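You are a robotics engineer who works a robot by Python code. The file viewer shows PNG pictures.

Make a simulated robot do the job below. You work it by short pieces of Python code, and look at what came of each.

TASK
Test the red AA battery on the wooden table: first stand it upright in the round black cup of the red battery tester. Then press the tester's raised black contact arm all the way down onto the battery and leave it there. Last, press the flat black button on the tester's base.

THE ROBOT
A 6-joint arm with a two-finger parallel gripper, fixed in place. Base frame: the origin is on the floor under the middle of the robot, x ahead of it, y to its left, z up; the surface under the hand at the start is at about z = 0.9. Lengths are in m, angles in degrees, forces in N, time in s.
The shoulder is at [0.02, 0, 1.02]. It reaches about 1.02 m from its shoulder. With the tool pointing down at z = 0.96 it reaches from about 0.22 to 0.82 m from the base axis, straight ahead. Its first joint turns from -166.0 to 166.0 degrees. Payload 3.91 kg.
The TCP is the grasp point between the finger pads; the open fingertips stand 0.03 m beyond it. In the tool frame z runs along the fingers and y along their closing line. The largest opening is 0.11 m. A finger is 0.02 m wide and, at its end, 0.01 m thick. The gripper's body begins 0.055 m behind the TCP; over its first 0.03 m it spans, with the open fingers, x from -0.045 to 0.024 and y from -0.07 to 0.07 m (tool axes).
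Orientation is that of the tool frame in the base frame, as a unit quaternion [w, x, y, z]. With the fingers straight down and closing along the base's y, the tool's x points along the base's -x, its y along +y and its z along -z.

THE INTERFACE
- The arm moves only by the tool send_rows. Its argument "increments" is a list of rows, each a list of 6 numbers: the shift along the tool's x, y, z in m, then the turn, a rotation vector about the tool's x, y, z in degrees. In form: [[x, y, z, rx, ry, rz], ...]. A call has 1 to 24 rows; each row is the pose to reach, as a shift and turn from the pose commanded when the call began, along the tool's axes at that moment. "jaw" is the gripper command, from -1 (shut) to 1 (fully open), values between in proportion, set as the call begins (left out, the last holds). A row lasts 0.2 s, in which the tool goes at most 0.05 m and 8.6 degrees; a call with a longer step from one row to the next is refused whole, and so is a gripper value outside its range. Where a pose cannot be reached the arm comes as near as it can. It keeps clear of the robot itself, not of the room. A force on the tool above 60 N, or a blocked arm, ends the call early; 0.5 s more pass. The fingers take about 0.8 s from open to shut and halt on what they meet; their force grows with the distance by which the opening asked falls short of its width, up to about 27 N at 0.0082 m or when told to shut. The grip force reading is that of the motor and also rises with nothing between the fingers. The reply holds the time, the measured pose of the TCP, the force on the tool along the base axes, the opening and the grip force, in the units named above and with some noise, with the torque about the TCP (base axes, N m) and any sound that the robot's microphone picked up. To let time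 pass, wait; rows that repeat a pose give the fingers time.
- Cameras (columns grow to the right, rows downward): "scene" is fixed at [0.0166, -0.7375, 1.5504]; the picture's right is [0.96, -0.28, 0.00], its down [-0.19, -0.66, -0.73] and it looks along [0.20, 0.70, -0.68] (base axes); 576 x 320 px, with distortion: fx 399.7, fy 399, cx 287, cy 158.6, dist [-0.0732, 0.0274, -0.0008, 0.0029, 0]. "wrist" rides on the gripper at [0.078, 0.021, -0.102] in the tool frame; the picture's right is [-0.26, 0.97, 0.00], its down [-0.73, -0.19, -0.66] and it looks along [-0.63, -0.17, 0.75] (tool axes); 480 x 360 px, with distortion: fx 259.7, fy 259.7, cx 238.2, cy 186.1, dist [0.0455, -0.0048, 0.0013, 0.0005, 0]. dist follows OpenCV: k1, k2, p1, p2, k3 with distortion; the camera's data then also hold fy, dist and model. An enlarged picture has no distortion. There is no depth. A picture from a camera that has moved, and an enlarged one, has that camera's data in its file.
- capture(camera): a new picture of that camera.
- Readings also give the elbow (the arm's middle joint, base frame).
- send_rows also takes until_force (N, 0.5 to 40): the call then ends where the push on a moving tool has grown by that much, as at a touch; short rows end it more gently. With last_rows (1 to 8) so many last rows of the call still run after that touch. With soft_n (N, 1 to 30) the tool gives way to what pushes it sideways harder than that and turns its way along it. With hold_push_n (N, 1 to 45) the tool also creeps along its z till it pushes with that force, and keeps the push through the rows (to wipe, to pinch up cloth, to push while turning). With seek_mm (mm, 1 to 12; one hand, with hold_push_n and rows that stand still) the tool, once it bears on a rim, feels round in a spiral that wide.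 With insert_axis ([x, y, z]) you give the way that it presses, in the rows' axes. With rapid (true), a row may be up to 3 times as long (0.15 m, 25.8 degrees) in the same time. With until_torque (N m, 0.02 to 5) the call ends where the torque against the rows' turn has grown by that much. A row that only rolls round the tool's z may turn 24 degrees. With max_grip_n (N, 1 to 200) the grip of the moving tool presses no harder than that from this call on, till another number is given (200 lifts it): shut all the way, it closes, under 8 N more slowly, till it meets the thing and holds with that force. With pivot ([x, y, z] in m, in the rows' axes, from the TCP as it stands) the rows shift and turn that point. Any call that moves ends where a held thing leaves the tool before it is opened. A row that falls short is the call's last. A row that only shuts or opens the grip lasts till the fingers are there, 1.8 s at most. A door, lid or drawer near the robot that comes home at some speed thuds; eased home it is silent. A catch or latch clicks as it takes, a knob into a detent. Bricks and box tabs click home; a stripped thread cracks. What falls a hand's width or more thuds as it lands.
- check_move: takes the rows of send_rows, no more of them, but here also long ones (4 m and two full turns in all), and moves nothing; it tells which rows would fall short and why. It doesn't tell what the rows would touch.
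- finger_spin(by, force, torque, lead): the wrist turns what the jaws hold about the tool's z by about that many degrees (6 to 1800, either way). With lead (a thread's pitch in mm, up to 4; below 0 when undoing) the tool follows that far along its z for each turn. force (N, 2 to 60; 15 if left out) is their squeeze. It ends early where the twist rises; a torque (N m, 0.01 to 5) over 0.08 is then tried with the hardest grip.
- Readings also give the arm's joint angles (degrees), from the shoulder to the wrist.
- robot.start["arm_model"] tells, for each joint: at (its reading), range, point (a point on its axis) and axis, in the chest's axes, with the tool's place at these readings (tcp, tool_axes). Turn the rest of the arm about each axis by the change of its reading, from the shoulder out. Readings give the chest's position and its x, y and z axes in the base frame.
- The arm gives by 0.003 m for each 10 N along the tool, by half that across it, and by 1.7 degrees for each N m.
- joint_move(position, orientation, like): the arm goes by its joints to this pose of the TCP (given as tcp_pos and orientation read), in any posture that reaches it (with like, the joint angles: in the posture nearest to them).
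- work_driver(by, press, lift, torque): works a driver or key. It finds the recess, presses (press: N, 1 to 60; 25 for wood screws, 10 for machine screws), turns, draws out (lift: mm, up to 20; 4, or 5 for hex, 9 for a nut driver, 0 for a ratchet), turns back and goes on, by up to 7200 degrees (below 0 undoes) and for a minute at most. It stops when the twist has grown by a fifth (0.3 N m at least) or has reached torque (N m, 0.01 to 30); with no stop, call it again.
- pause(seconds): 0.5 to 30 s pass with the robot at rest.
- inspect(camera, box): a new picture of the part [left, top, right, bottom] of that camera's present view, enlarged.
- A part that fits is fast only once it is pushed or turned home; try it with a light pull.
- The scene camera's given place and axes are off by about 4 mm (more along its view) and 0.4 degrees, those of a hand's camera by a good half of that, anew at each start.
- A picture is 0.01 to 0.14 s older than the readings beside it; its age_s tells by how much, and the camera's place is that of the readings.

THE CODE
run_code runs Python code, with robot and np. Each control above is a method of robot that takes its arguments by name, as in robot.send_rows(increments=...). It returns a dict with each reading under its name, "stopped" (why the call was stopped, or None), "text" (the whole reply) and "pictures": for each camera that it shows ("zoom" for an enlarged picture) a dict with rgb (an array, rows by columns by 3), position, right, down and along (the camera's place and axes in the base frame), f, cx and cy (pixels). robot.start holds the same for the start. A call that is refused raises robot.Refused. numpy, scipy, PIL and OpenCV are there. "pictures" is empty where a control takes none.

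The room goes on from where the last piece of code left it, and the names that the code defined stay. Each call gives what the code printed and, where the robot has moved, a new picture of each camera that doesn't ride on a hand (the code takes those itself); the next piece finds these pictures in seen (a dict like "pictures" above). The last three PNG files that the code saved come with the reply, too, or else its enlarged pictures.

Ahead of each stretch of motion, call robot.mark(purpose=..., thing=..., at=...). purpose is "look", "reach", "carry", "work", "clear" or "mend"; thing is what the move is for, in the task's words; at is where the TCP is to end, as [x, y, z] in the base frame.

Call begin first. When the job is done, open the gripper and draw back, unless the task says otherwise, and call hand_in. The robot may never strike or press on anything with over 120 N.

Request:
begin()

```text
The code runs in /workdir/runs/start0.
time: 0.0
tcp_pos: [0.4078, -0.2244, 1.215]
orientation: [0.0, -0.001, 1.0, 0.0]
ft_force: [0.6, -0.4, -0.8]
wrist_torque: [-0.07, 0.02, 0.01]
grip_width: 0.11
grip_force: 0.0
joint angles: [30.0, 10.6, 0.0, 77.7, 0.0, 91.7, -30.0]
elbow: [0.059, -0.0215, 1.4389]
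chest position: [-0.0013, 0.0004, 1.0196]
chest axes: [[1.0, 0.0002, 0.0], [-0.0002, 1.0, 0.0], [0.0, 0.0, 1.0]]
at 0 s; pictures: scene
```

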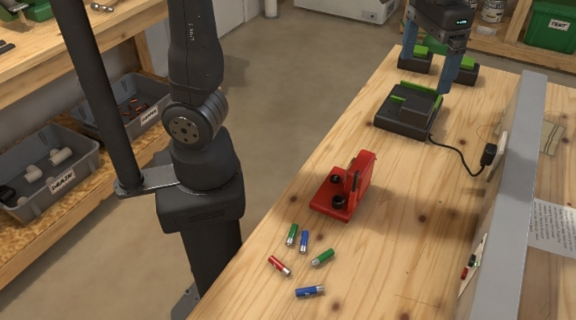

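```python
from PIL import Image
import cv2
print(robot.start.keys())
print(robot.start['arm_model'])
def save(p,name,scale=1):
    im=Image.fromarray(p['rgb'])
    if scale!=1: im=im.resize((int(im.width*scale),int(im.height*scale)),Image.LANCZOS)
    im.save(name)
r=robot.inspect(camera='scene',box=[290,135,400,235]); z1=r['pictures']['zoom']; save(z1,'z1.png'); print(r['text'])
print({k:v for k,v in z1.items() if k!='rgb'}, z1['rgb'].shape)
r=robot.inspect(camera='scene',box=[255,215,350,305]); z2=r['pictures']['zoom']; save(z2,'z2.png')
r=robot.capture(camera='wrist'); w0=r['pictures']['wrist']; save(w0,'w0.png',2)
print({k:v for k,v in w0.items() if k!='rgb'})
```

```text
dict_keys(['stopped', 'text', 'time', 'tcp_pos', 'orientation', 'ft_force', 'wrist_torque', 'grip_width', 'grip_force', 'joint angles', 'elbow', 'chest position', 'chest axes', 'pictures', 'arm_model'])
{'at': [29.98, 10.57, 0.0, 77.7, -0.01, 91.69, -29.97], 'range': [[-164.0, 164.0], [-84.0, 118.0], [0.0, 0.0], [2.0, 152.0], [-164.0, 164.0], [-115.0, 115.0], [-172.0, 172.0]], 'point': [[0.02, 0.0, -0.17], [0.02, 0.0, 0.0], [0.04, -0.0116, 0.1239], [0.0612, -0.0238, 0.4184], [0.1728, -0.0882, 0.3922], [0.4083, -0.224, 0.4004], [0.4083, -0.2241, 0.3304]], 'axis': [[0.0, 0.0, -1.0], [0.4997, 0.8662, 0.0], [0.0, 0.0, 0.0], [0.4997, 0.8662, 0.0], [0.8658, -0.4995, 0.0301], [0.4997, 0.8662, -0.0002], [0.0004, -0.0005, -1.0]], 'slides': [False, False, False, False, False, False, False], 'tcp': [0.4084, -0.2241, 0.1954], 'tool_axes': [[-1.0, 0.0001, -0.0004], [0.0001, 1.0, -0.0005], [0.0004, -0.0005, -1.0]]}
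3.17 times; it has an f, cx and cy of its own
{'position': array([ 0.0166, -0.7375,  1.5504]), 'right': array([ 0.9603, -0.279 ,  0.    ]), 'down': array([-0.191 , -0.6574, -0.7289]), 'along': array([ 0.2033,  0.7   , -0.6846]), 'f': 1268.9, 'cx': 102.8, 'cy': 75.3, 'age_s': 0.024} (320, 576, 3)
{'position': array([ 0.3326, -0.2025,  1.3169]), 'right': array([2.578e-01, 9.662e-01, 9.000e-04]), 'down': array([ 0.7282, -0.1948,  0.6571]), 'along': array([ 0.635 , -0.1688, -0.7538]), 'f': 259.7, 'cx': 238.2, 'cy': 186.1, 'fy': 259.7, 'dist': array([ 0.0455, -0.0048,  0.0013,  0.0005,  0.    ]), 'model': 'radial', 'age_s': 0.029}
at 0 s; pictures: z1.png, z2.png, w0.png
```

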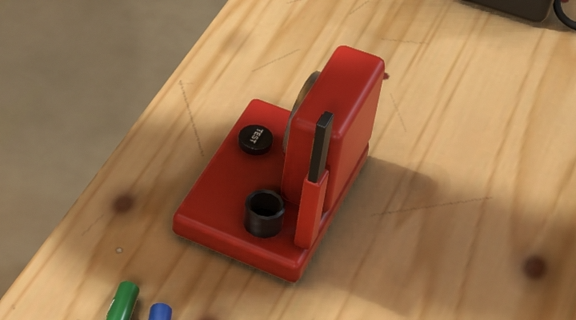

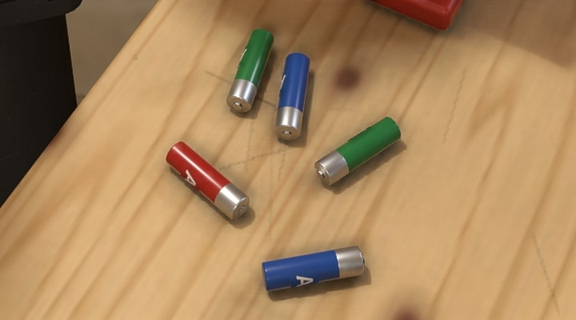

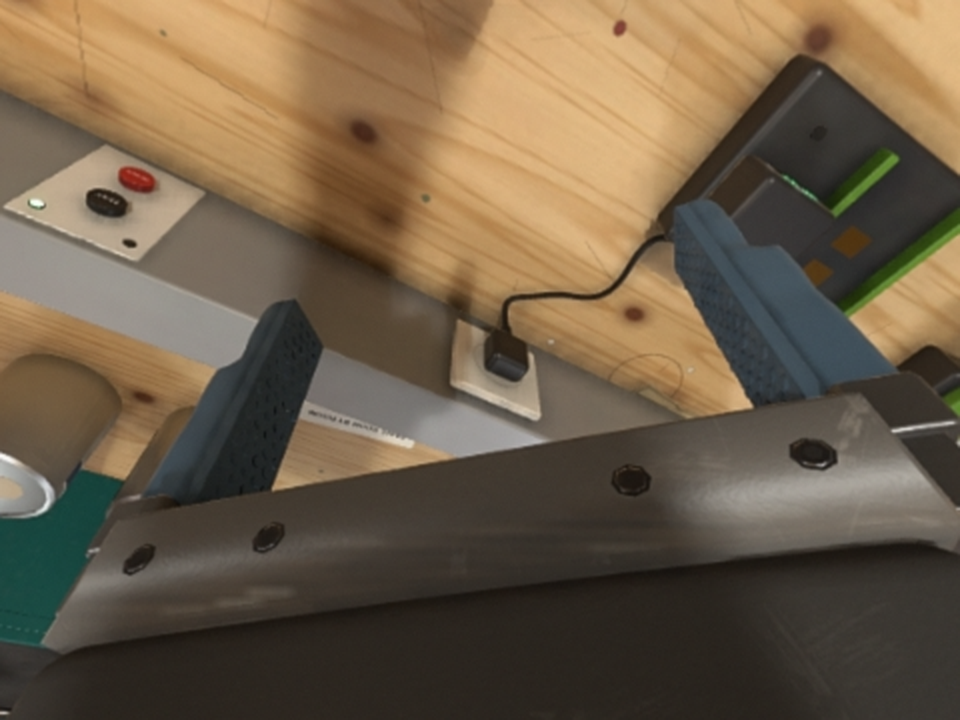

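```python
def ray(p,u,v):
    if 'dist' in p and p.get('dist') is not None:
        K=np.array([[p['f'],0,p['cx']],[0,p.get('fy',p['f']),p['cy']],[0,0,1]])
        x,y=cv2.undistortPoints(np.array([[[u,v]]],float),K,np.array(p['dist']))[0,0]
    else:
        x=(u-p['cx'])/p['f']; y=(v-p['cy'])/p['f']
    d=np.array(p['along'])+x*np.array(p['right'])+y*np.array(p['down'])
    return np.array(p['position']),d/np.linalg.norm(d)
def onz(p,u,v,z):
    o,d=ray(p,u,v); return o+d*(z-o[2])/d[2]
def proj(p,P):
    q=np.array(P,float)-np.array(p['position'])
    c=np.array([q@np.array(p['right']),q@np.array(p['down']),q@np.array(p['along'])])
    if 'dist' in p and p.get('dist') is not None:
        K=np.array([[p['f'],0,p['cx']],[0,p.get('fy',p['f']),p['cy']],[0,0,1]])
        return cv2.projectPoints(c.reshape(1,3),np.zeros(3),np.zeros(3),K,np.array(p['dist']))[0].ravel()
    return np.array([p['cx']+p['f']*c[0]/c[2],p['cy']+p['f']*c[1]/c[2]])
np.set_printoptions(precision=4,suppress=True)
r=robot.inspect(camera='scene',box=[300,165,396,219]); z3=r['pictures']['zoom']; save(z3,'z3.png',2); print(r['text'])
r=robot.inspect(camera='scene',box=[240,240,336,294]); z4=r['pictures']['zoom']; save(z4,'z4.png',2); print(r['text'])
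r=robot.capture(camera='scene'); s0=r['pictures']['scene']; save(s0,'s0.png',2.5)
print('red',onz(z2,175,152,0.907),onz(z2,241,209,0.907))
print('green1',onz(z2,262,35,0.907),onz(z2,238,104,0.907))
print('blue1',onz(z2,298,60,0.907),onz(z2,288,132,0.907))
print('green2',onz(z2,396,127,0.907),onz(z2,322,174,0.907))
print('blue2',onz(z2,265,277,0.907),onz(z2,362,260,0.907))
print('base corners',onz(z1,173,232,0.9),onz(z1,296,283,0.9),onz(z1,369,155,0.9))
```

```text
5.87 times; it has an f, cx and cy of its own
5.79 times; it has an f, cx and cy of its own
red [ 0.1019 -0.3317  0.907 ] [ 0.1261 -0.374   0.907 ]
green1 [ 0.169  -0.2708  0.907 ] [ 0.1426 -0.312   0.907 ]
blue1 [ 0.1834 -0.2932  0.907 ] [ 0.1635 -0.3367  0.907 ]
green2 [ 0.2205 -0.35    0.907 ] [ 0.1727 -0.3662  0.907 ]
blue2 [ 0.1269 -0.4133  0.907 ] [ 0.1761 -0.4181  0.907 ]
base corners [ 0.2121 -0.2309  0.9   ] [ 0.2741 -0.2926  0.9   ] [ 0.3664 -0.203   0.9   ]
at 0 s; pictures: z3.png, z4.png, s0.png
```

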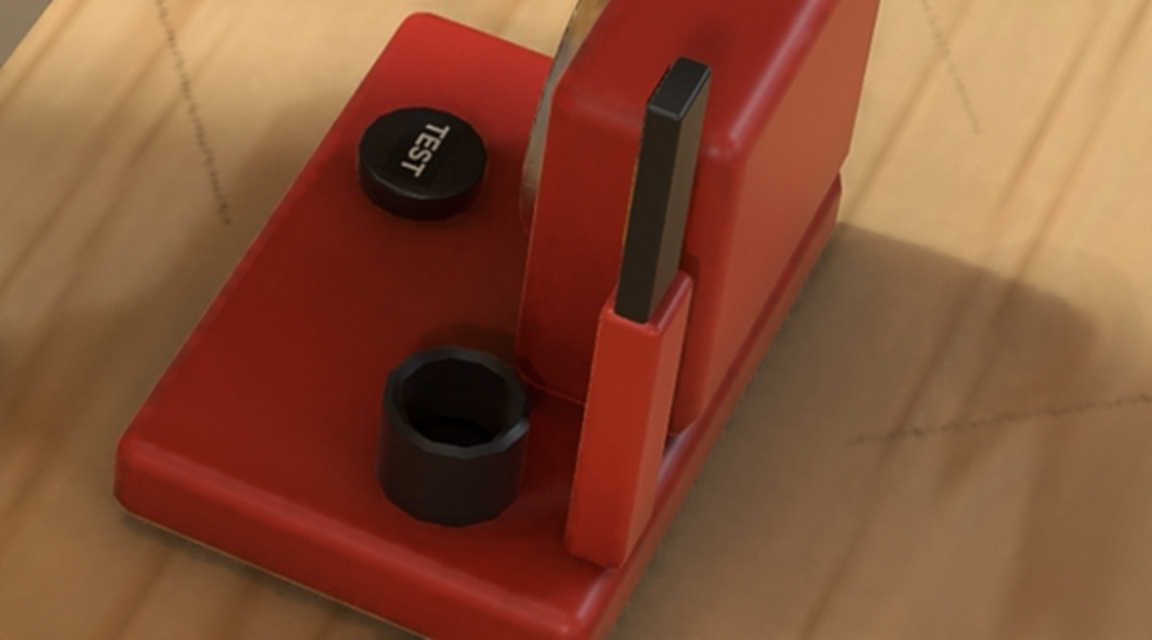

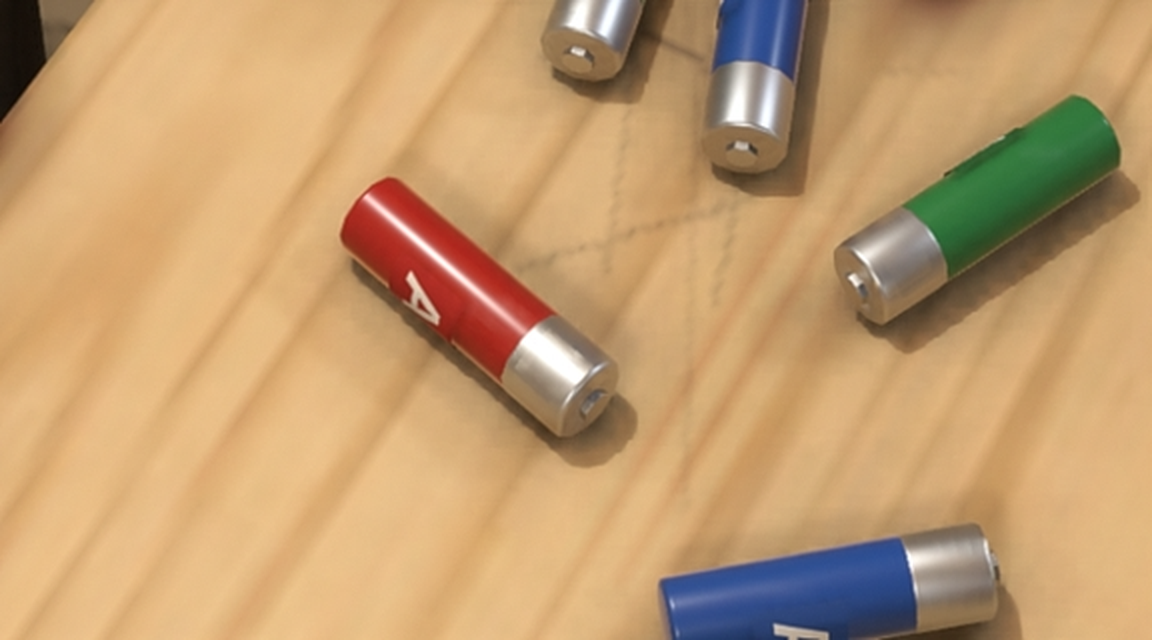

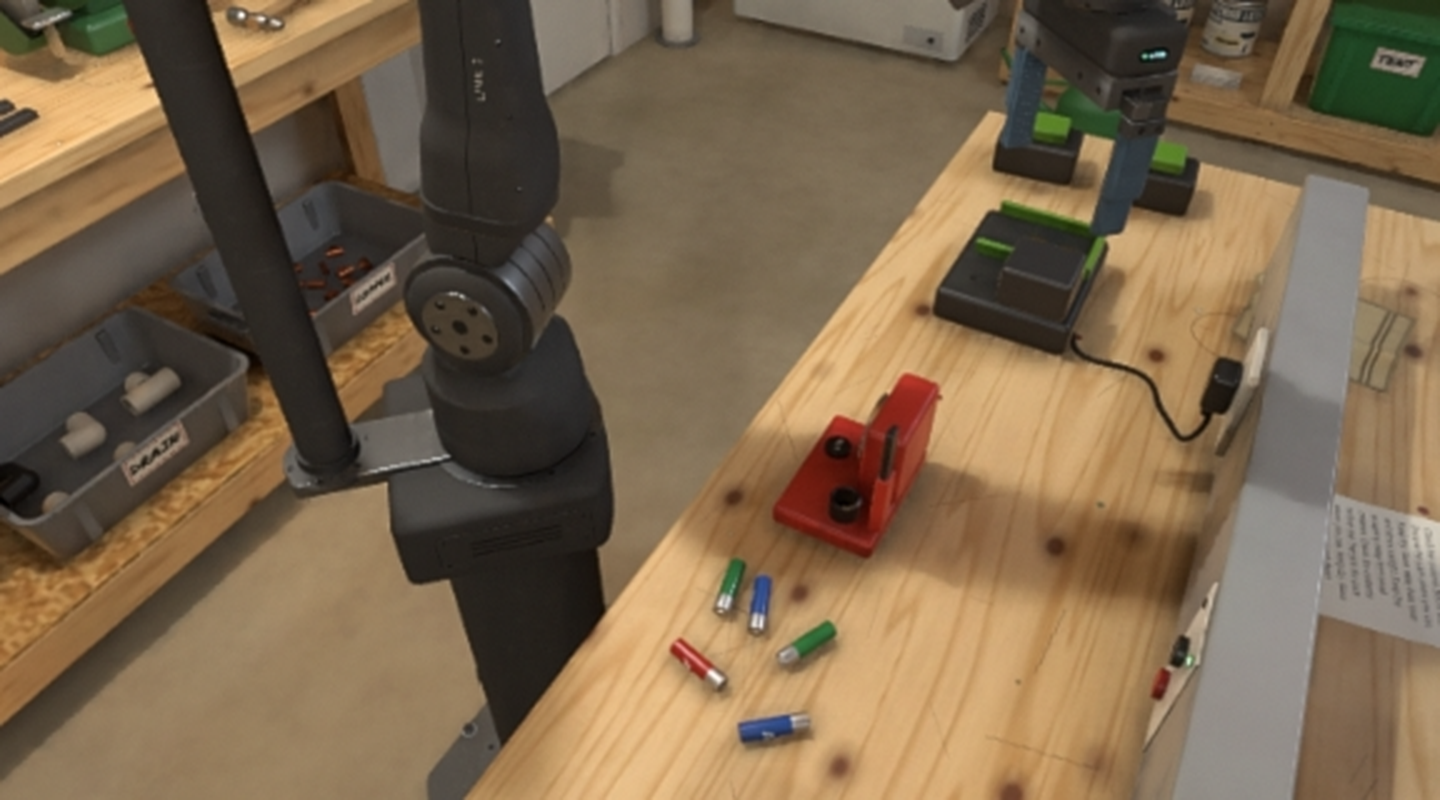

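```python
def tri(obs):
    A=np.zeros((3,3));b=np.zeros(3);rs=[]
    for p,u,v in obs:
        o,d=ray(p,u,v);M=np.eye(3)-np.outer(d,d);A+=M;b+=M@o;rs.append((o,M))
    X=np.linalg.solve(A,b)
    return X,[round(float(np.linalg.norm(M@(X-o))),4) for o,M in rs]
def un(u,v,s): return ((u+0.5)/s-0.5,(v+0.5)/s-0.5)
print({k:v for k,v in s0.items() if k!='rgb'})
for a,b in [((363,131),(1055,546)),((634,314),(1156,356)),((818,39),(921,310)),((426,198),(1100,504)),((620,28),(940,397))]:
    print(tri([(w0,*un(*a,2)),(s0,*un(*b,2.5))]))
r=robot.inspect(camera='scene',box=[300,142,396,196]); z5=r['pictures']['zoom']; save(z5,'z5.png',2)
r=robot.inspect(camera='scene',box=[296,176,392,230]); z6=r['pictures']['zoom']; save(z6,'z6.png',2)
```

```text
{'position': array([ 0.0166, -0.7375,  1.5504]), 'right': array([ 0.9603, -0.279 ,  0.    ]), 'down': array([-0.191 , -0.6574, -0.7289]), 'along': array([ 0.2033,  0.7   , -0.6846]), 'f': 399.7, 'cx': 287.0, 'cy': 158.6, 'fy': 399.0, 'dist': array([-0.0732,  0.0274, -0.0008,  0.0029,  0.    ]), 'model': 'radial', 'age_s': 0.024}
(array([ 0.4303, -0.3184,  0.8933]), [0.0002, 0.0002])
(array([ 0.6578, -0.1283,  0.8905]), [0.0002, 0.0002])
(array([0.4576, 0.005 , 0.8924]), [0.001, 0.001])
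(array([ 0.4919, -0.2886,  0.8933]), [0.0002, 0.0002])
(array([ 0.416 , -0.1245,  0.8932]), [0.0009, 0.0009])
at 0 s; pictures: z5.png, z6.png
```

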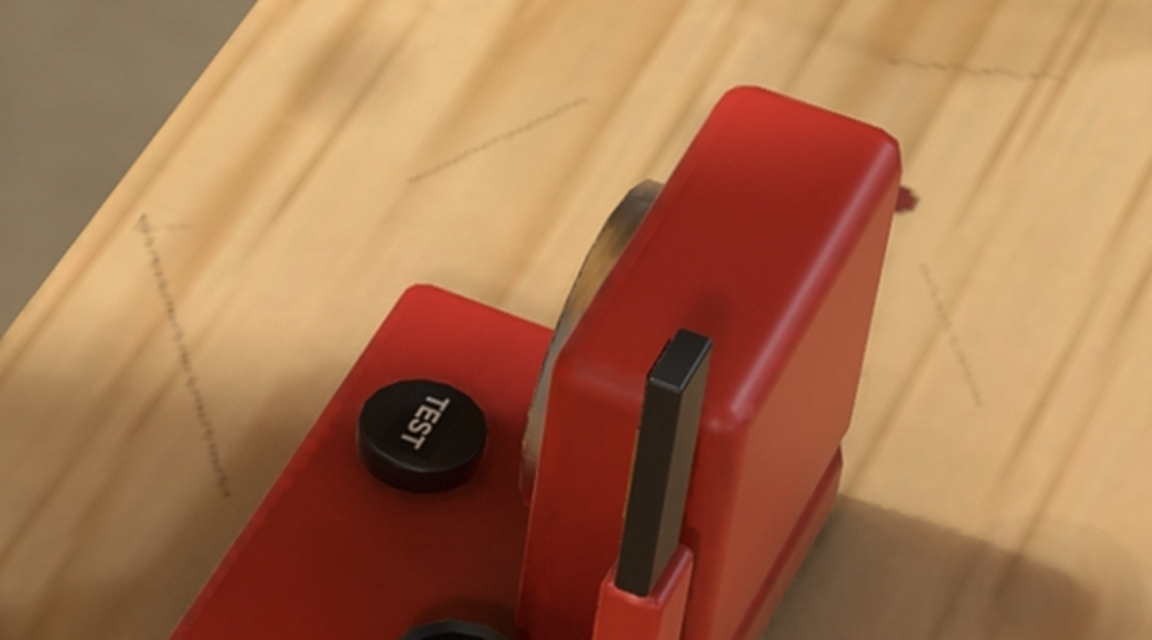

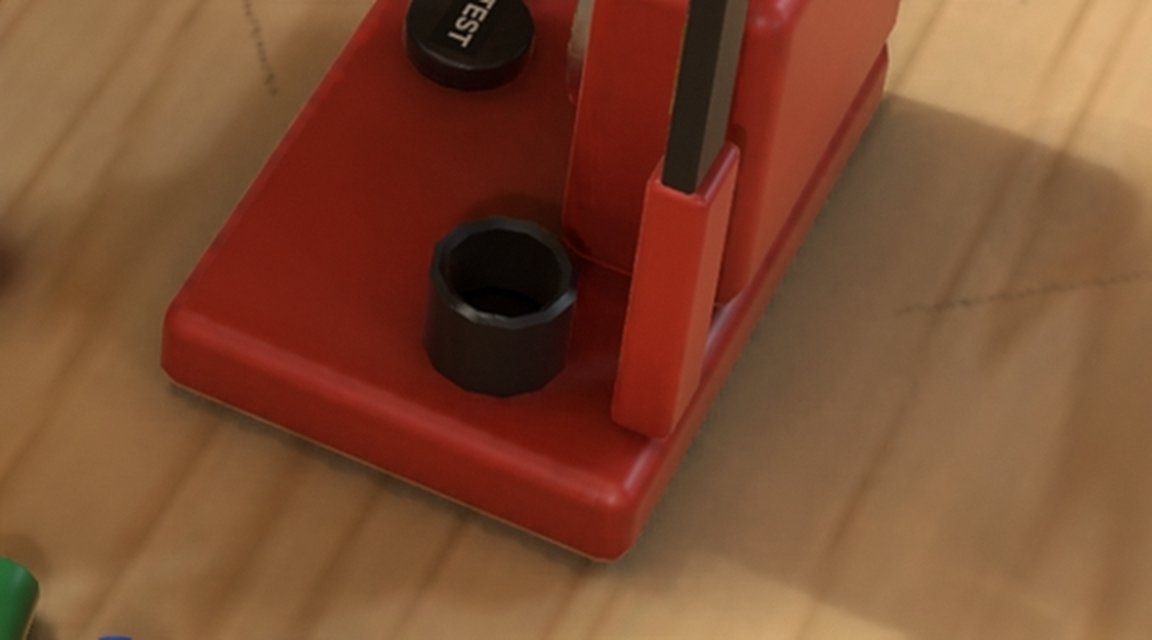

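```python
def height(p,u,v,xy):
    o,d=ray(p,u,v); t=((np.array(xy[:2])-o[:2])@d[:2])/(d[:2]@d[:2]); X=o+t*d
    return X, np.linalg.norm(X[:2]-xy[:2])
for zt in (0.893,0.90):
    print('zt',zt)
    A=onz(z6,*un(165,380,2),zt);B=onz(z6,*un(612,564,2),zt);C=onz(z6,*un(886,95,2),zt)
    print(A,B,C,np.linalg.norm(B-A),np.linalg.norm(C-B),np.degrees(np.arctan2(*(B-A)[1::-1])),np.degrees(np.arctan2(*(C-B)[1::-1])))
    hb=height(z6,*un(622,488,2),B);print('base top',hb)
    zb=hb[0][2]
    P=onz(z6,*un(664,438,2),zb);print('post corner',P,onz(z6,*un(612,420,2),zb));hp=height(z6,*un(699,199,2),P);print(hp)
    zp=hp[0][2]
    print('post top',[onz(z6,*un(*q,2),zp) for q in [(648,181),(699,199),(739,147)]])
    ab=[onz(z6,*un(*q,2),zp) for q in [(661,184),(692,194),(724,145)]];print('arm bottom',ab)
    print('arm top',[height(z5,*un(*q,2),a) for q,a in zip([(647,378),(681,390),(712,338)],ab)])
    cb=onz(z6,*un(497,343,2),zb);print('cup bottom',cb);hc=height(z6,*un(503,271,2),cb);print(hc)
    zc=hc[0][2]
    print('cup outer',np.linalg.norm(onz(z6,*un(429,271,2),zc)-onz(z6,*un(578,271,2),zc)),'inner',np.linalg.norm(onz(z6,*un(444,271,2),zc)-onz(z6,*un(563,271,2),zc)))
    bb=onz(z5,*un(422,448,2),zb);print('button',bb,height(z5,*un(423,426,2),bb))
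    M=onz(z6,*un(730,308,2),zb);print('meter corner',M,onz(z6,*un(563,248,2),zb),height(z5,*un(730,425,2),M))
    print('red',onz(z4,*un(368,215,2),zt+.007),onz(z4,*un(590,400,2),zt+.007))
```

```text
zt 0.893
[ 0.214  -0.2266  0.893 ] [ 0.2757 -0.2876  0.893 ] [ 0.3691 -0.1983  0.893 ] 0.08673126240539301 0.1292270769319365 -44.68091806088787 43.70255360867868
base top (array([ 0.2753, -0.2873,  0.914 ]), np.float64(0.0004520523121481218))
post corner [ 0.2865 -0.2792  0.914 ] [ 0.2794 -0.273   0.914 ]
(array([ 0.2856, -0.2787,  0.9754]), np.float64(0.0010634267009026195))
post top [array([ 0.2791, -0.2727,  0.9754]), array([ 0.2856, -0.2787,  0.9754]), array([ 0.2965, -0.2698,  0.9754])]
arm bottom [array([ 0.2809, -0.2739,  0.9754]), array([ 0.2849, -0.2773,  0.9754]), array([ 0.2943, -0.2687,  0.9754])]
arm top [(array([ 0.2806, -0.2737,  1.0239]), np.float64(0.00029554817531420366)), (array([ 0.2849, -0.2773,  1.0235]), np.float64(2.640572659168867e-05)), (array([ 0.294 , -0.2685,  1.0241]), np.float64(0.00043283132287387315))]
cup bottom [ 0.2666 -0.2512  0.914 ]
(array([ 0.2661, -0.2509,  0.9331]), np.float64(0.0006110486129996759))
cup outer 0.02585025398831033 inner 0.02064550486314712
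button [ 0.2881 -0.1822  0.914 ] (array([ 0.2878, -0.182 ,  0.9198]), np.float64(0.0002962326815853133))
meter corner [ 0.3093 -0.2552  0.914 ] [ 0.2862 -0.2338  0.914 ] (array([ 0.3084, -0.2547,  0.9863]), np.float64(0.001052639026230421))
red [ 0.1022 -0.3276  0.9   ] [ 0.1273 -0.3697  0.9   ]
zt 0.9
[ 0.2119 -0.232   0.9   ] [ 0.273  -0.2923  0.9   ] [ 0.3654 -0.204   0.9   ] 0.08580774729003283 0.12785106607321486 -44.68091806088785 43.70255360867863
base top (array([ 0.2726, -0.2921,  0.9207]), np.float64(0.0004472388558277412))
post corner [ 0.2836 -0.2841  0.9207] [ 0.2766 -0.2779  0.9207]
(array([ 0.2827, -0.2836,  0.9815]), np.float64(0.0010521033256268041))
post top [array([ 0.2763, -0.2776,  0.9815]), array([ 0.2827, -0.2836,  0.9815]), array([ 0.2936, -0.2748,  0.9815])]
arm bottom [array([ 0.2781, -0.2788,  0.9815]), array([ 0.2821, -0.2822,  0.9815]), array([ 0.2914, -0.2737,  0.9815])]
arm top [(array([ 0.2778, -0.2787,  1.0295]), np.float64(0.0002924011761854851)), (array([ 0.282 , -0.2822,  1.0291]), np.float64(2.6124558222151764e-05)), (array([ 0.291 , -0.2735,  1.0297]), np.float64(0.0004282225317876109))]
cup bottom [ 0.264  -0.2564  0.9207]
(array([ 0.2634, -0.2561,  0.9396]), np.float64(0.0006045421629068617))
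cup outer 0.025575000295097402 inner 0.020425671376621414
button [ 0.2852 -0.1881  0.9207] (array([ 0.285 , -0.1879,  0.9265]), np.float64(0.00029307839382882063))
meter corner [ 0.3062 -0.2603  0.9207] [ 0.2833 -0.2391  0.9207] (array([ 0.3053, -0.2598,  0.9923]), np.float64(0.0010414305181933859))
red [ 0.1013 -0.332   0.907 ] [ 0.1261 -0.3736  0.907 ]
at 0 s; pictures: none, as the robot has not moved
```

```python
r=robot.inspect(camera='scene',box=[385,45,481,99]); z7=r['pictures']['zoom']; save(z7,'z7.png',2)
r=robot.inspect(camera='wrist',box=[60,135,220,265]); z8=r['pictures']['zoom']; save(z8,'z8.png',2)
r=robot.inspect(camera='wrist',box=[310,85,470,215]); z9=r['pictures']['zoom']; save(z9,'z9.png',2)
from scipy.spatial.transform import Rotation as Rot
def Rq(q): return Rot.from_quat([q[1],q[2],q[3],q[0]]).as_matrix()
R0=Rq(robot.start['orientation']);p0=np.array(robot.start['tcp_pos'])
for sy in(-1,1):
    for sx in (-1,1):
        for zz in (0.03,0):
            P=p0+R0@np.array([sx*.01,sy*.055,zz]);print(sx,sy,zz,proj(z7,P)*2,proj(z8 if sy<0 else z9,P)*2)
```

```text
-1 -1 0.03 [691.5422 544.3065] [561.8463 199.5742]
-1 -1 0 [750.3637 360.2067] [491.0585 383.4766]
1 -1 0.03 [567.2477 566.5566] [475.997   56.7528]
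1 -1 0 [622.3866 381.9841] [383.5747 233.8337]
-1 1 0.03 [306.3837 172.716 ] [183.9398 252.6269]
-1 1 0 [347.6597  -2.1636] [279.0986 424.8786]
1 1 0.03 [193.1032 190.5077] [177.8019  68.6327]
1 1 0 [231.3178  15.1307] [282.4585 223.3435]
at 0 s; pictures: z7.png, z8.png, z9.png
```

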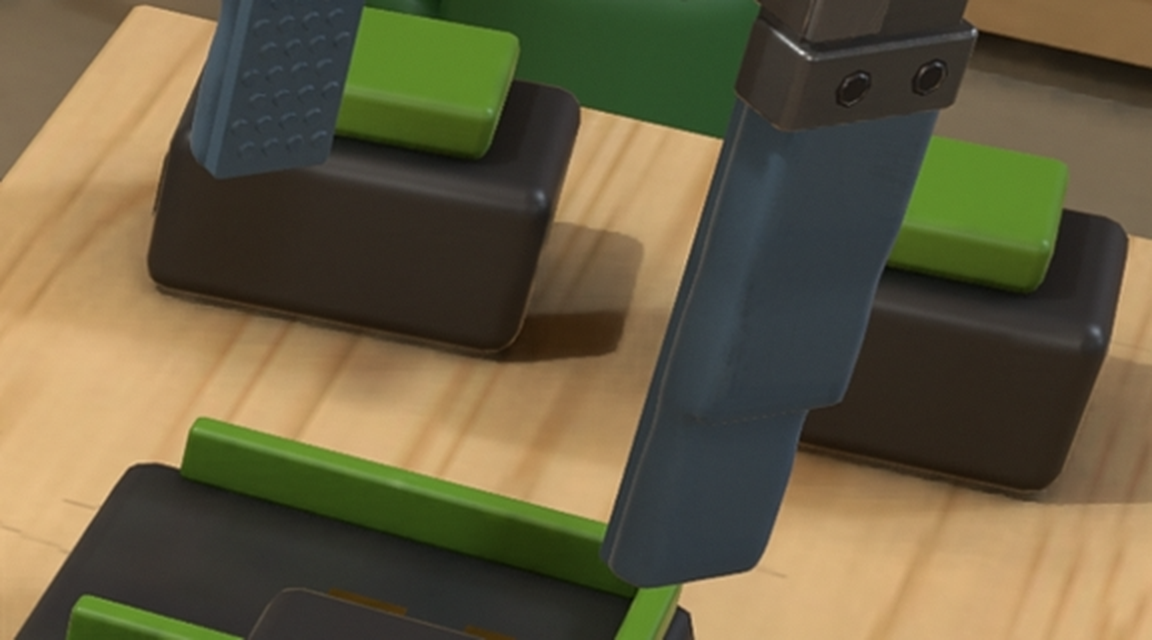

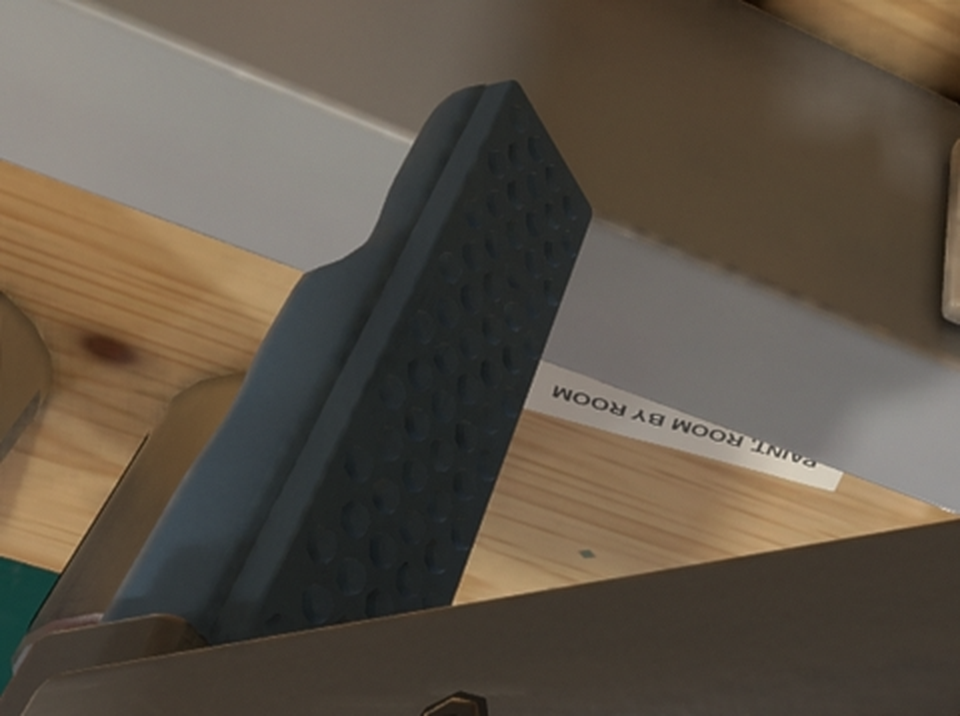

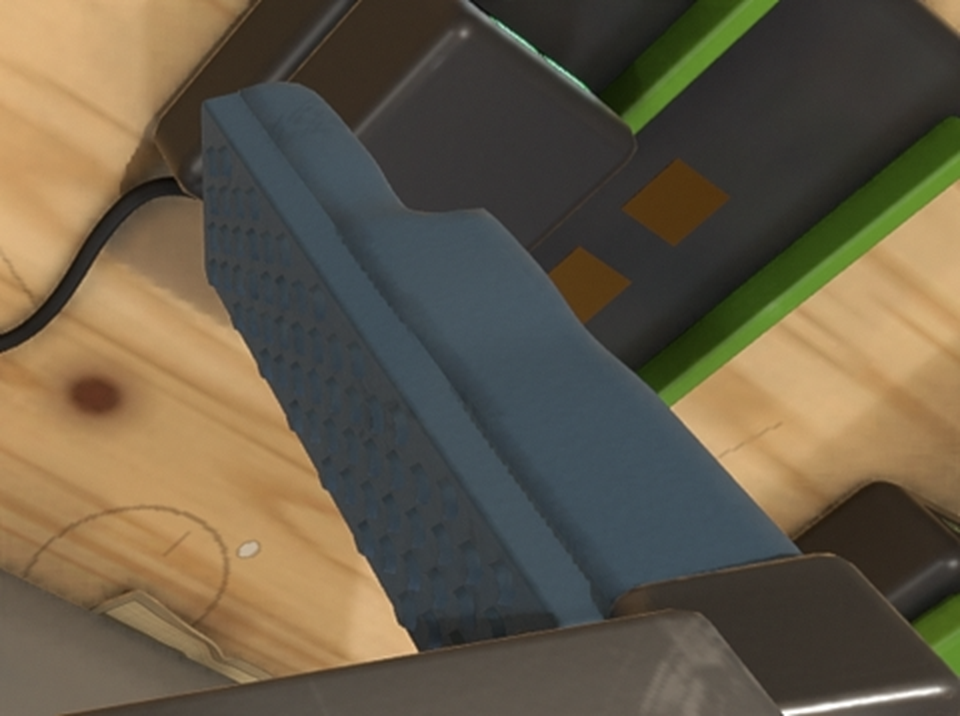

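```python
from scipy.optimize import least_squares
from scipy.spatial.transform import Slerp
am=robot.start['arm_model'];chest=np.array([0,0,1.02])
def fk(q):
    T=np.eye(4);pts=[]
    for i in range(7):
        ax=np.array(am['axis'][i]);pt=np.array(am['point'][i])
        pts.append(T[:3,:3]@pt+T[:3,3]+chest)
        if np.linalg.norm(ax)==0: continue
        R=Rot.from_rotvec(ax/np.linalg.norm(ax)*np.radians(q[i]-am['at'][i])).as_matrix()
        M=np.eye(4);M[:3,:3]=R;M[:3,3]=pt-R@pt;T=T@M
    return T[:3,:3]@np.array(am['tcp'])+T[:3,3]+chest,T[:3,:3]@np.array(am['tool_axes']).T,pts
def ik(p,R,q0):
    def f(q):
        P,RR,_=fk(q);return np.r_[(P-p)*10,Rot.from_matrix(RR.T@R).as_rotvec(),q[2]]
    return least_squares(f,q0).x
Z=np.array([0,0,1.])
def frame(az,tilt):
    # az: horizontal heading (deg); tilt>0: fingers point out along the heading, <0: back
    h=np.array([np.cos(np.radians(az)),np.sin(np.radians(az)),0]);t=np.radians(tilt)
    z=-np.cos(t)*Z+np.sin(t)*h;x=-np.cos(t)*h-np.sin(t)*Z
    return np.c_[x,np.cross(z,x),z]
cmd={'p':p0.copy(),'R':R0.copy()}
def rel(p,R): return [float(v) for v in np.r_[cmd['R'].T@(p-cmd['p']),np.degrees(Rot.from_matrix(cmd['R'].T@R).as_rotvec())]]
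zt=0.897
a=np.array([0.512,-0.859,0]);minus=np.array([0.1017,-0.330,zt+.007])
Rg=frame(-59.2,-45)
corner=minus+0.039*a-0.006*Z
pg=corner+Rg@np.array([0.01,0,-0.03])
Rp=frame(-46,45)
minus_t=Rg.T@(minus-pg)
cup=np.array([0.265,-0.254,0.919])
pp=cup-Rp@minus_t
print(pg,pp,minus_t)
q=np.array(am['at'])
L=[(pg+[0.01,0,0.07],Rg),(pg,Rg),(pg+0.08*Z,Rg),((pg+pp)/2+0.1*Z,frame(-52,0)),(pp+0.04*Z,Rp),(pp,Rp)]
for p,R in L:
    q=ik(p,R,q);print(q.round(1),'cam',p+R@np.array([.078,.021,-.102]),'elbow',fk(q)[2][3],'wrist',fk(q)[2][5])
print(robot.check_move(increments=[rel(*l) for l in L])['text'])
```

```text
[ 0.1289 -0.3756  0.9263] [ 0.2495 -0.238   0.9721] [0.0218 0.     0.0533]
[ 68.9  34.8   0.   87.7  -7.  101.9  -8.3] cam [ 0.1656 -0.3795  1.1236] elbow [ 0.0975 -0.2008  1.3819] wrist [ 0.2131 -0.5001  1.1413]
[69.9 40.8  0.  90.5 -7.5 93.2 -8. ] cam [ 0.1556 -0.3795  1.0536] elbow [ 0.1065 -0.2364  1.3576] wrist [ 0.2031 -0.5001  1.0713]
[ 69.9  33.6   0.   88.   -7.7 102.8  -9.3] cam [ 0.1556 -0.3795  1.1336] elbow [ 0.0914 -0.195   1.3864] wrist [ 0.2031 -0.5001  1.1513]
[ 61.1   3.5  -0.  110.    0.   66.5  -9.1] cam [ 0.1577 -0.2324  1.1512] elbow [0.0178 0.004  1.4411] wrist [ 0.1892 -0.3068  1.2542]
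[ 46.1 -11.3   0.  139.1   0.4   7.2  -0.4] cam [ 0.1762 -0.1318  1.0291] elbow [-0.0578  0.0807  1.4259] wrist [ 0.1488 -0.1337  1.1571]
[ 46.1  -3.5   0.  142.2  -0.7  -3.7   0.7] cam [ 0.1762 -0.1318  0.9891] elbow [-0.0187  0.0401  1.4374] wrist [ 0.1488 -0.1337  1.1171]
would fall short: row 5, 6 (row 5: the arm would meet the robot's body; short by 0.05 m and 24.0 degrees; another posture of the arm reaches the last pose)
at 0 s; pictures: scene
```

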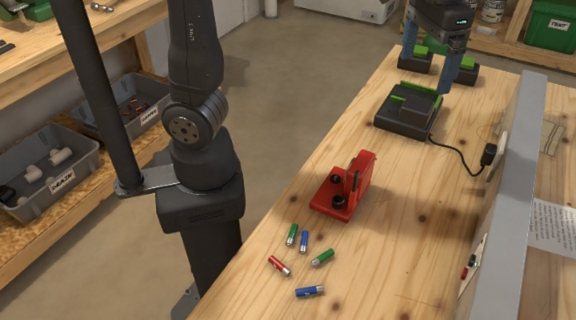

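```python
for th in (45,52):
    Rg_=frame(-59.2,-th);pg_=corner+Rg_@np.array([0.01,0,-0.03]);mt=Rg_.T@(minus-pg_)
    for az in (-25,-10,0,10,25):
        Rp_=frame(az,90-th);pp_=cup-Rp_@mt
        L=[(pg_+[0.01,0,0.07],Rg_),(pg_,Rg_),(pg_+0.05*Z,Rg_),((pg_+pp_)/2+0.07*Z,frame((az-59)/2,0)),(pp_+0.04*Z,Rp_),(pp_,Rp_),(pp_-0.04*Rp_[:,2]+0.02*Z,Rp_)]
        q=np.array(am['at'])
        for p,R in L[:-1]: q=ik(p,R,q)
        print(th,az,q.round(1),robot.check_move(increments=[rel(*l) for l in L])['text'])
```

```text
45 -25 [  63.    -0.3   -0.   139.6   84.9   25.9 -113.2] every row is in reach
45 -10 [  70.4    4.4   -0.   135.2   72.6   40.1 -118.9] every row is in reach
45 0 [  73.     7.9    0.   131.5   65.8   47.8 -122.8] every row is in reach
45 10 [  74.2   11.4    0.   127.4   59.7   54.6 -126.5] every row is in reach
45 25 [  73.9   16.3    0.   121.1   51.3   63.5 -131.6] every row is in reach
52 -25 [ 59.7  -1.6   0.  136.1  59.5  24.  -85.8] every row is in reach
52 -10 [  66.2    2.5   -0.   132.5   58.3   37.  -102. ] every row is in reach
52 0 [  68.8    5.5   -0.   129.4   55.1   44.4 -109.5] every row is in reach
52 10 [  70.2    8.7    0.   126.    51.3   51.  -115.7] every row is in reach
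52 25 [  70.4   13.3   -0.   120.5   45.2   59.8 -123.8] every row is in reach
at 0 s; pictures: scene
```

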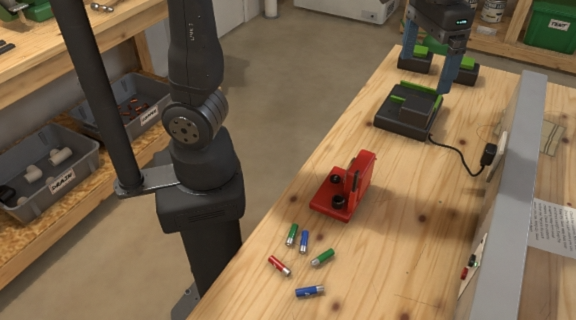

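```python
n=np.array([0.695,-0.719,0])
for q_ in [(1143,730),(1210,490)]:
    P=onz(s0,*un(*q_,2.5),zt);print(P,P@n)
for q_ in [(0,92),(300,235),(680,412)]:
    P=onz(w0,*un(*q_,2),zt);print(P,P@n)
for a_,b_ in [((136,179),(1160,684)),((107,202),(1180,650)),((507,355),(1222,385))]:
    P,e=tri([(w0,*un(*a_,2)),(s0,*un(*b_,2.5))]);print(P,e,P@n)
for q_ in [(0,228),(250,320)]:
    o,d=ray(w0,*un(*q_,2));P=o+d*(0.61-o@n)/(d@n);print('top',P)
for q_ in [(1165,790),(1305,180)]:
    o,d=ray(s0,*un(*q_,2.5));P=o+d*(0.61-o@n)/(d@n);print('top',P)
print(np.array([0.2131,-0.5001,1.14])@n)
```

```text
[ 0.4042 -0.4879  0.897 ] 0.6317354968938055
[ 0.5923 -0.305   0.897 ] 0.6309663249179681
[ 0.3433 -0.5549  0.897 ] 0.6376302945148651
[ 0.4938 -0.4037  0.897 ] 0.6334474812964384
[ 0.8034 -0.0883  0.897 ] 0.6218450382092494
[ 0.4105 -0.4765  0.938 ] [0.0005, 0.0005] 0.6278964650331148
[ 0.4111 -0.4757  0.979 ] [0.0012, 0.0012] 0.6276926629826265
[ 0.6149 -0.2505  0.9681] [0.0011, 0.0011] 0.6074406362375154
top [ 0.3902 -0.4712  1.0598]
top [ 0.4781 -0.3862  1.0514]
top [ 0.2423 -0.6142  1.159 ]
top [ 0.697  -0.1746  1.1172]
0.5076764
at 0 s; pictures: none, as the robot has not moved
```

```python
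from scipy.interpolate import PchipInterpolator, CubicSpline
from scipy.spatial.transform import RotationSpline
def plan(vias,vmax=0.04,wmax=7.5,nmin=2,ease=True):
    P=[cmd['p']]+[np.array(v[0],float) for v in vias];Rs=Rot.from_matrix([cmd['R']]+[v[1] for v in vias])
    s=[0]
    for i in range(1,len(P)):
        s.append(s[-1]+max(np.linalg.norm(P[i]-P[i-1])/vmax,np.degrees((Rs[i-1].inv()*Rs[i]).magnitude())/wmax,1e-3))
    fp=PchipInterpolator(s,np.array(P));sl=Slerp(s,Rs)
    for n_ in range(max(nmin,int(np.ceil(s[-1]))),80):
        if ease:
            k=np.arange(n_);w=np.minimum(1,np.minimum(k+1,n_-k)/2.5)
        else: w=np.ones(n_)
        t=np.clip(np.r_[0,np.cumsum(w)/w.sum()*s[-1]],0,s[-1])
        pp_=fp(t);rr=sl(t)
        if np.linalg.norm(np.diff(pp_,axis=0),axis=1).max()<=min(0.049,vmax*1.2) and np.degrees((rr[:-1].inv()*rr[1:]).magnitude()).max()<=min(8.5,wmax*1.13): break
    return [(pp_[i],rr[i].as_matrix()) for i in range(1,len(t))]
log=[]
def send(poses,**kw):
    r=robot.send_rows(increments=[rel(*x) for x in poses],**kw)
    if r['stopped']:
        cmd['p']=np.array(r['tcp_pos']);cmd['R']=Rq(r['orientation'])
    else:
        cmd['p']=np.array(poses[-1][0]);cmd['R']=np.array(poses[-1][1])
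    log.append(r);print(r['text']);print('cmd',cmd['p'],'err',np.array(r['tcp_pos'])-cmd['p'],np.degrees(Rot.from_matrix(Rq(r['orientation'])@cmd['R'].T).as_rotvec()))
    return r
def chk(poses):
    print(len(poses),robot.check_move(increments=[rel(*x) for x in poses])['text'])
def jaw(w): return 2*w/0.11-1
poses=plan([(np.array([0.235,-0.315,1.115]),frame(-44,-33))])
chk(poses)
robot.mark(purpose='reach',thing='red AA battery',at=[float(v) for v in pg])
r1=send(poses,jaw=jaw(0.04))
print(r1['pictures'].keys())
w1=robot.capture(camera='wrist')['pictures']['wrist'];save(w1,'w1.png',2)
```

```text
9 every row is in reach
time: 2.3
tcp_pos: [0.2345, -0.3148, 1.1147]
orientation: [-0.263, 0.359, 0.889, 0.106]
ft_force: [0.6, -0.6, 0.0]
wrist_torque: [-0.02, 0.0, -0.02]
grip_width: 0.0403
grip_force: 0.1
joint angles: [53.0, 19.8, 0.0, 86.0, -5.1, 106.8, -9.0]
elbow: [0.0875, -0.0894, 1.4253]
joints allow a turn about the tool's z of: [180.0, -160.0]
chest position: [-0.0013, 0.0004, 1.0196]
chest axes: [[1.0, 0.0, 0.0], [0.0, 1.0, 0.0], [0.0, 0.0, 1.0]]
cmd [ 0.235 -0.315  1.115] err [-0.0005  0.0002 -0.0003] [-0.0485 -0.02    0.0261]
dict_keys([])
at 2 s; pictures: scene, w1.png
```

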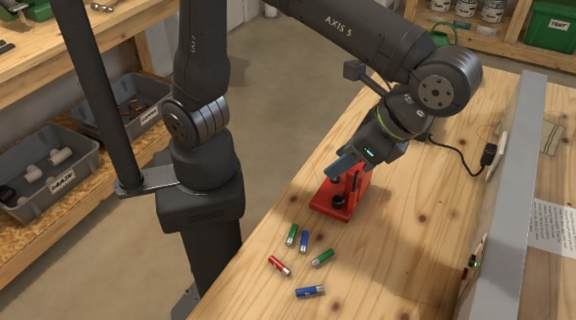

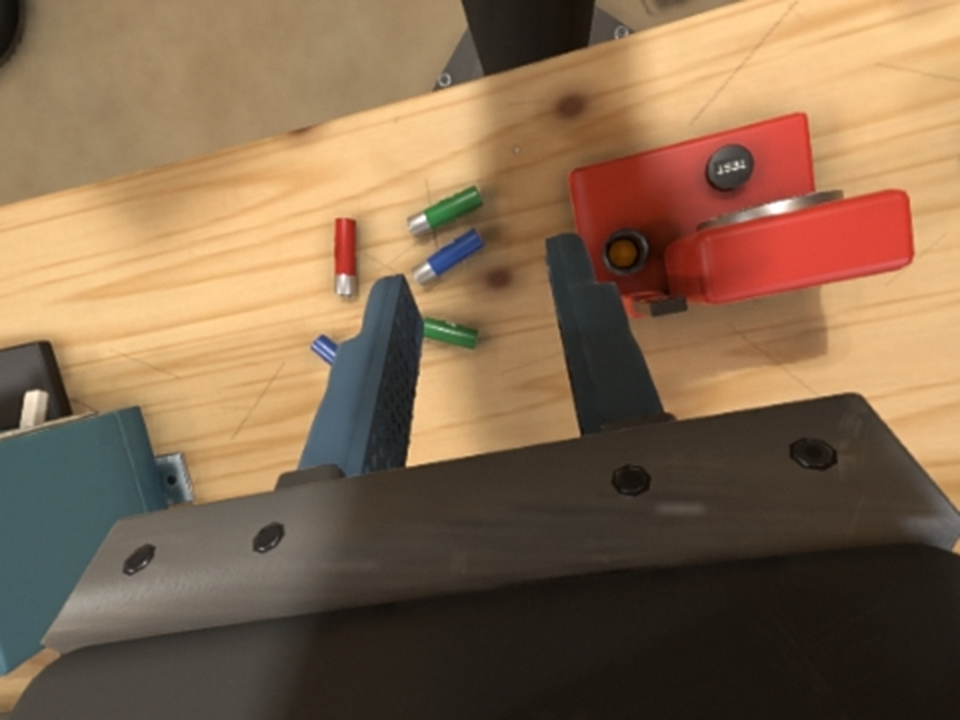

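```python
w1a=robot.inspect(camera='wrist',box=[270,50,430,170])['pictures']['zoom'];save(w1a,'w1a.png',2)
w1b=robot.inspect(camera='wrist',box=[140,70,280,175])['pictures']['zoom'];save(w1b,'w1b.png',2)
w1c=robot.inspect(camera='wrist',box=[0,150,200,350])['pictures']['zoom'];save(w1c,'w1c.png',2)
s1z=robot.inspect(camera='scene',box=[305,135,401,189])['pictures']['zoom']
for q_ in [(183,453),(193,502),(50,342),(160,470)]:
    print(q_,onz(w1,*un(*q_,2),zt))
for zz in (0.92,0.95,1.0): print(onz(w1,*un(137,408,2),zz),onz(w1,*un(112,412,2),zz))
```

```text
(183, 453) [ 0.0814 -0.542   0.897 ]
(193, 502) [ 0.1066 -0.5712  0.897 ]
(50, 342) [-0.0452 -0.5273  0.897 ]
(160, 470) [ 0.0726 -0.5646  0.897 ]
[ 0.0486 -0.5165  0.92  ] [ 0.0345 -0.5299  0.92  ]
[ 0.0666 -0.4957  0.95  ] [ 0.0537 -0.5078  0.95  ]
[ 0.0965 -0.461   1.    ] [ 0.0858 -0.471   1.    ]
at 2 s; pictures: w1a.png, w1b.png, w1c.png
```

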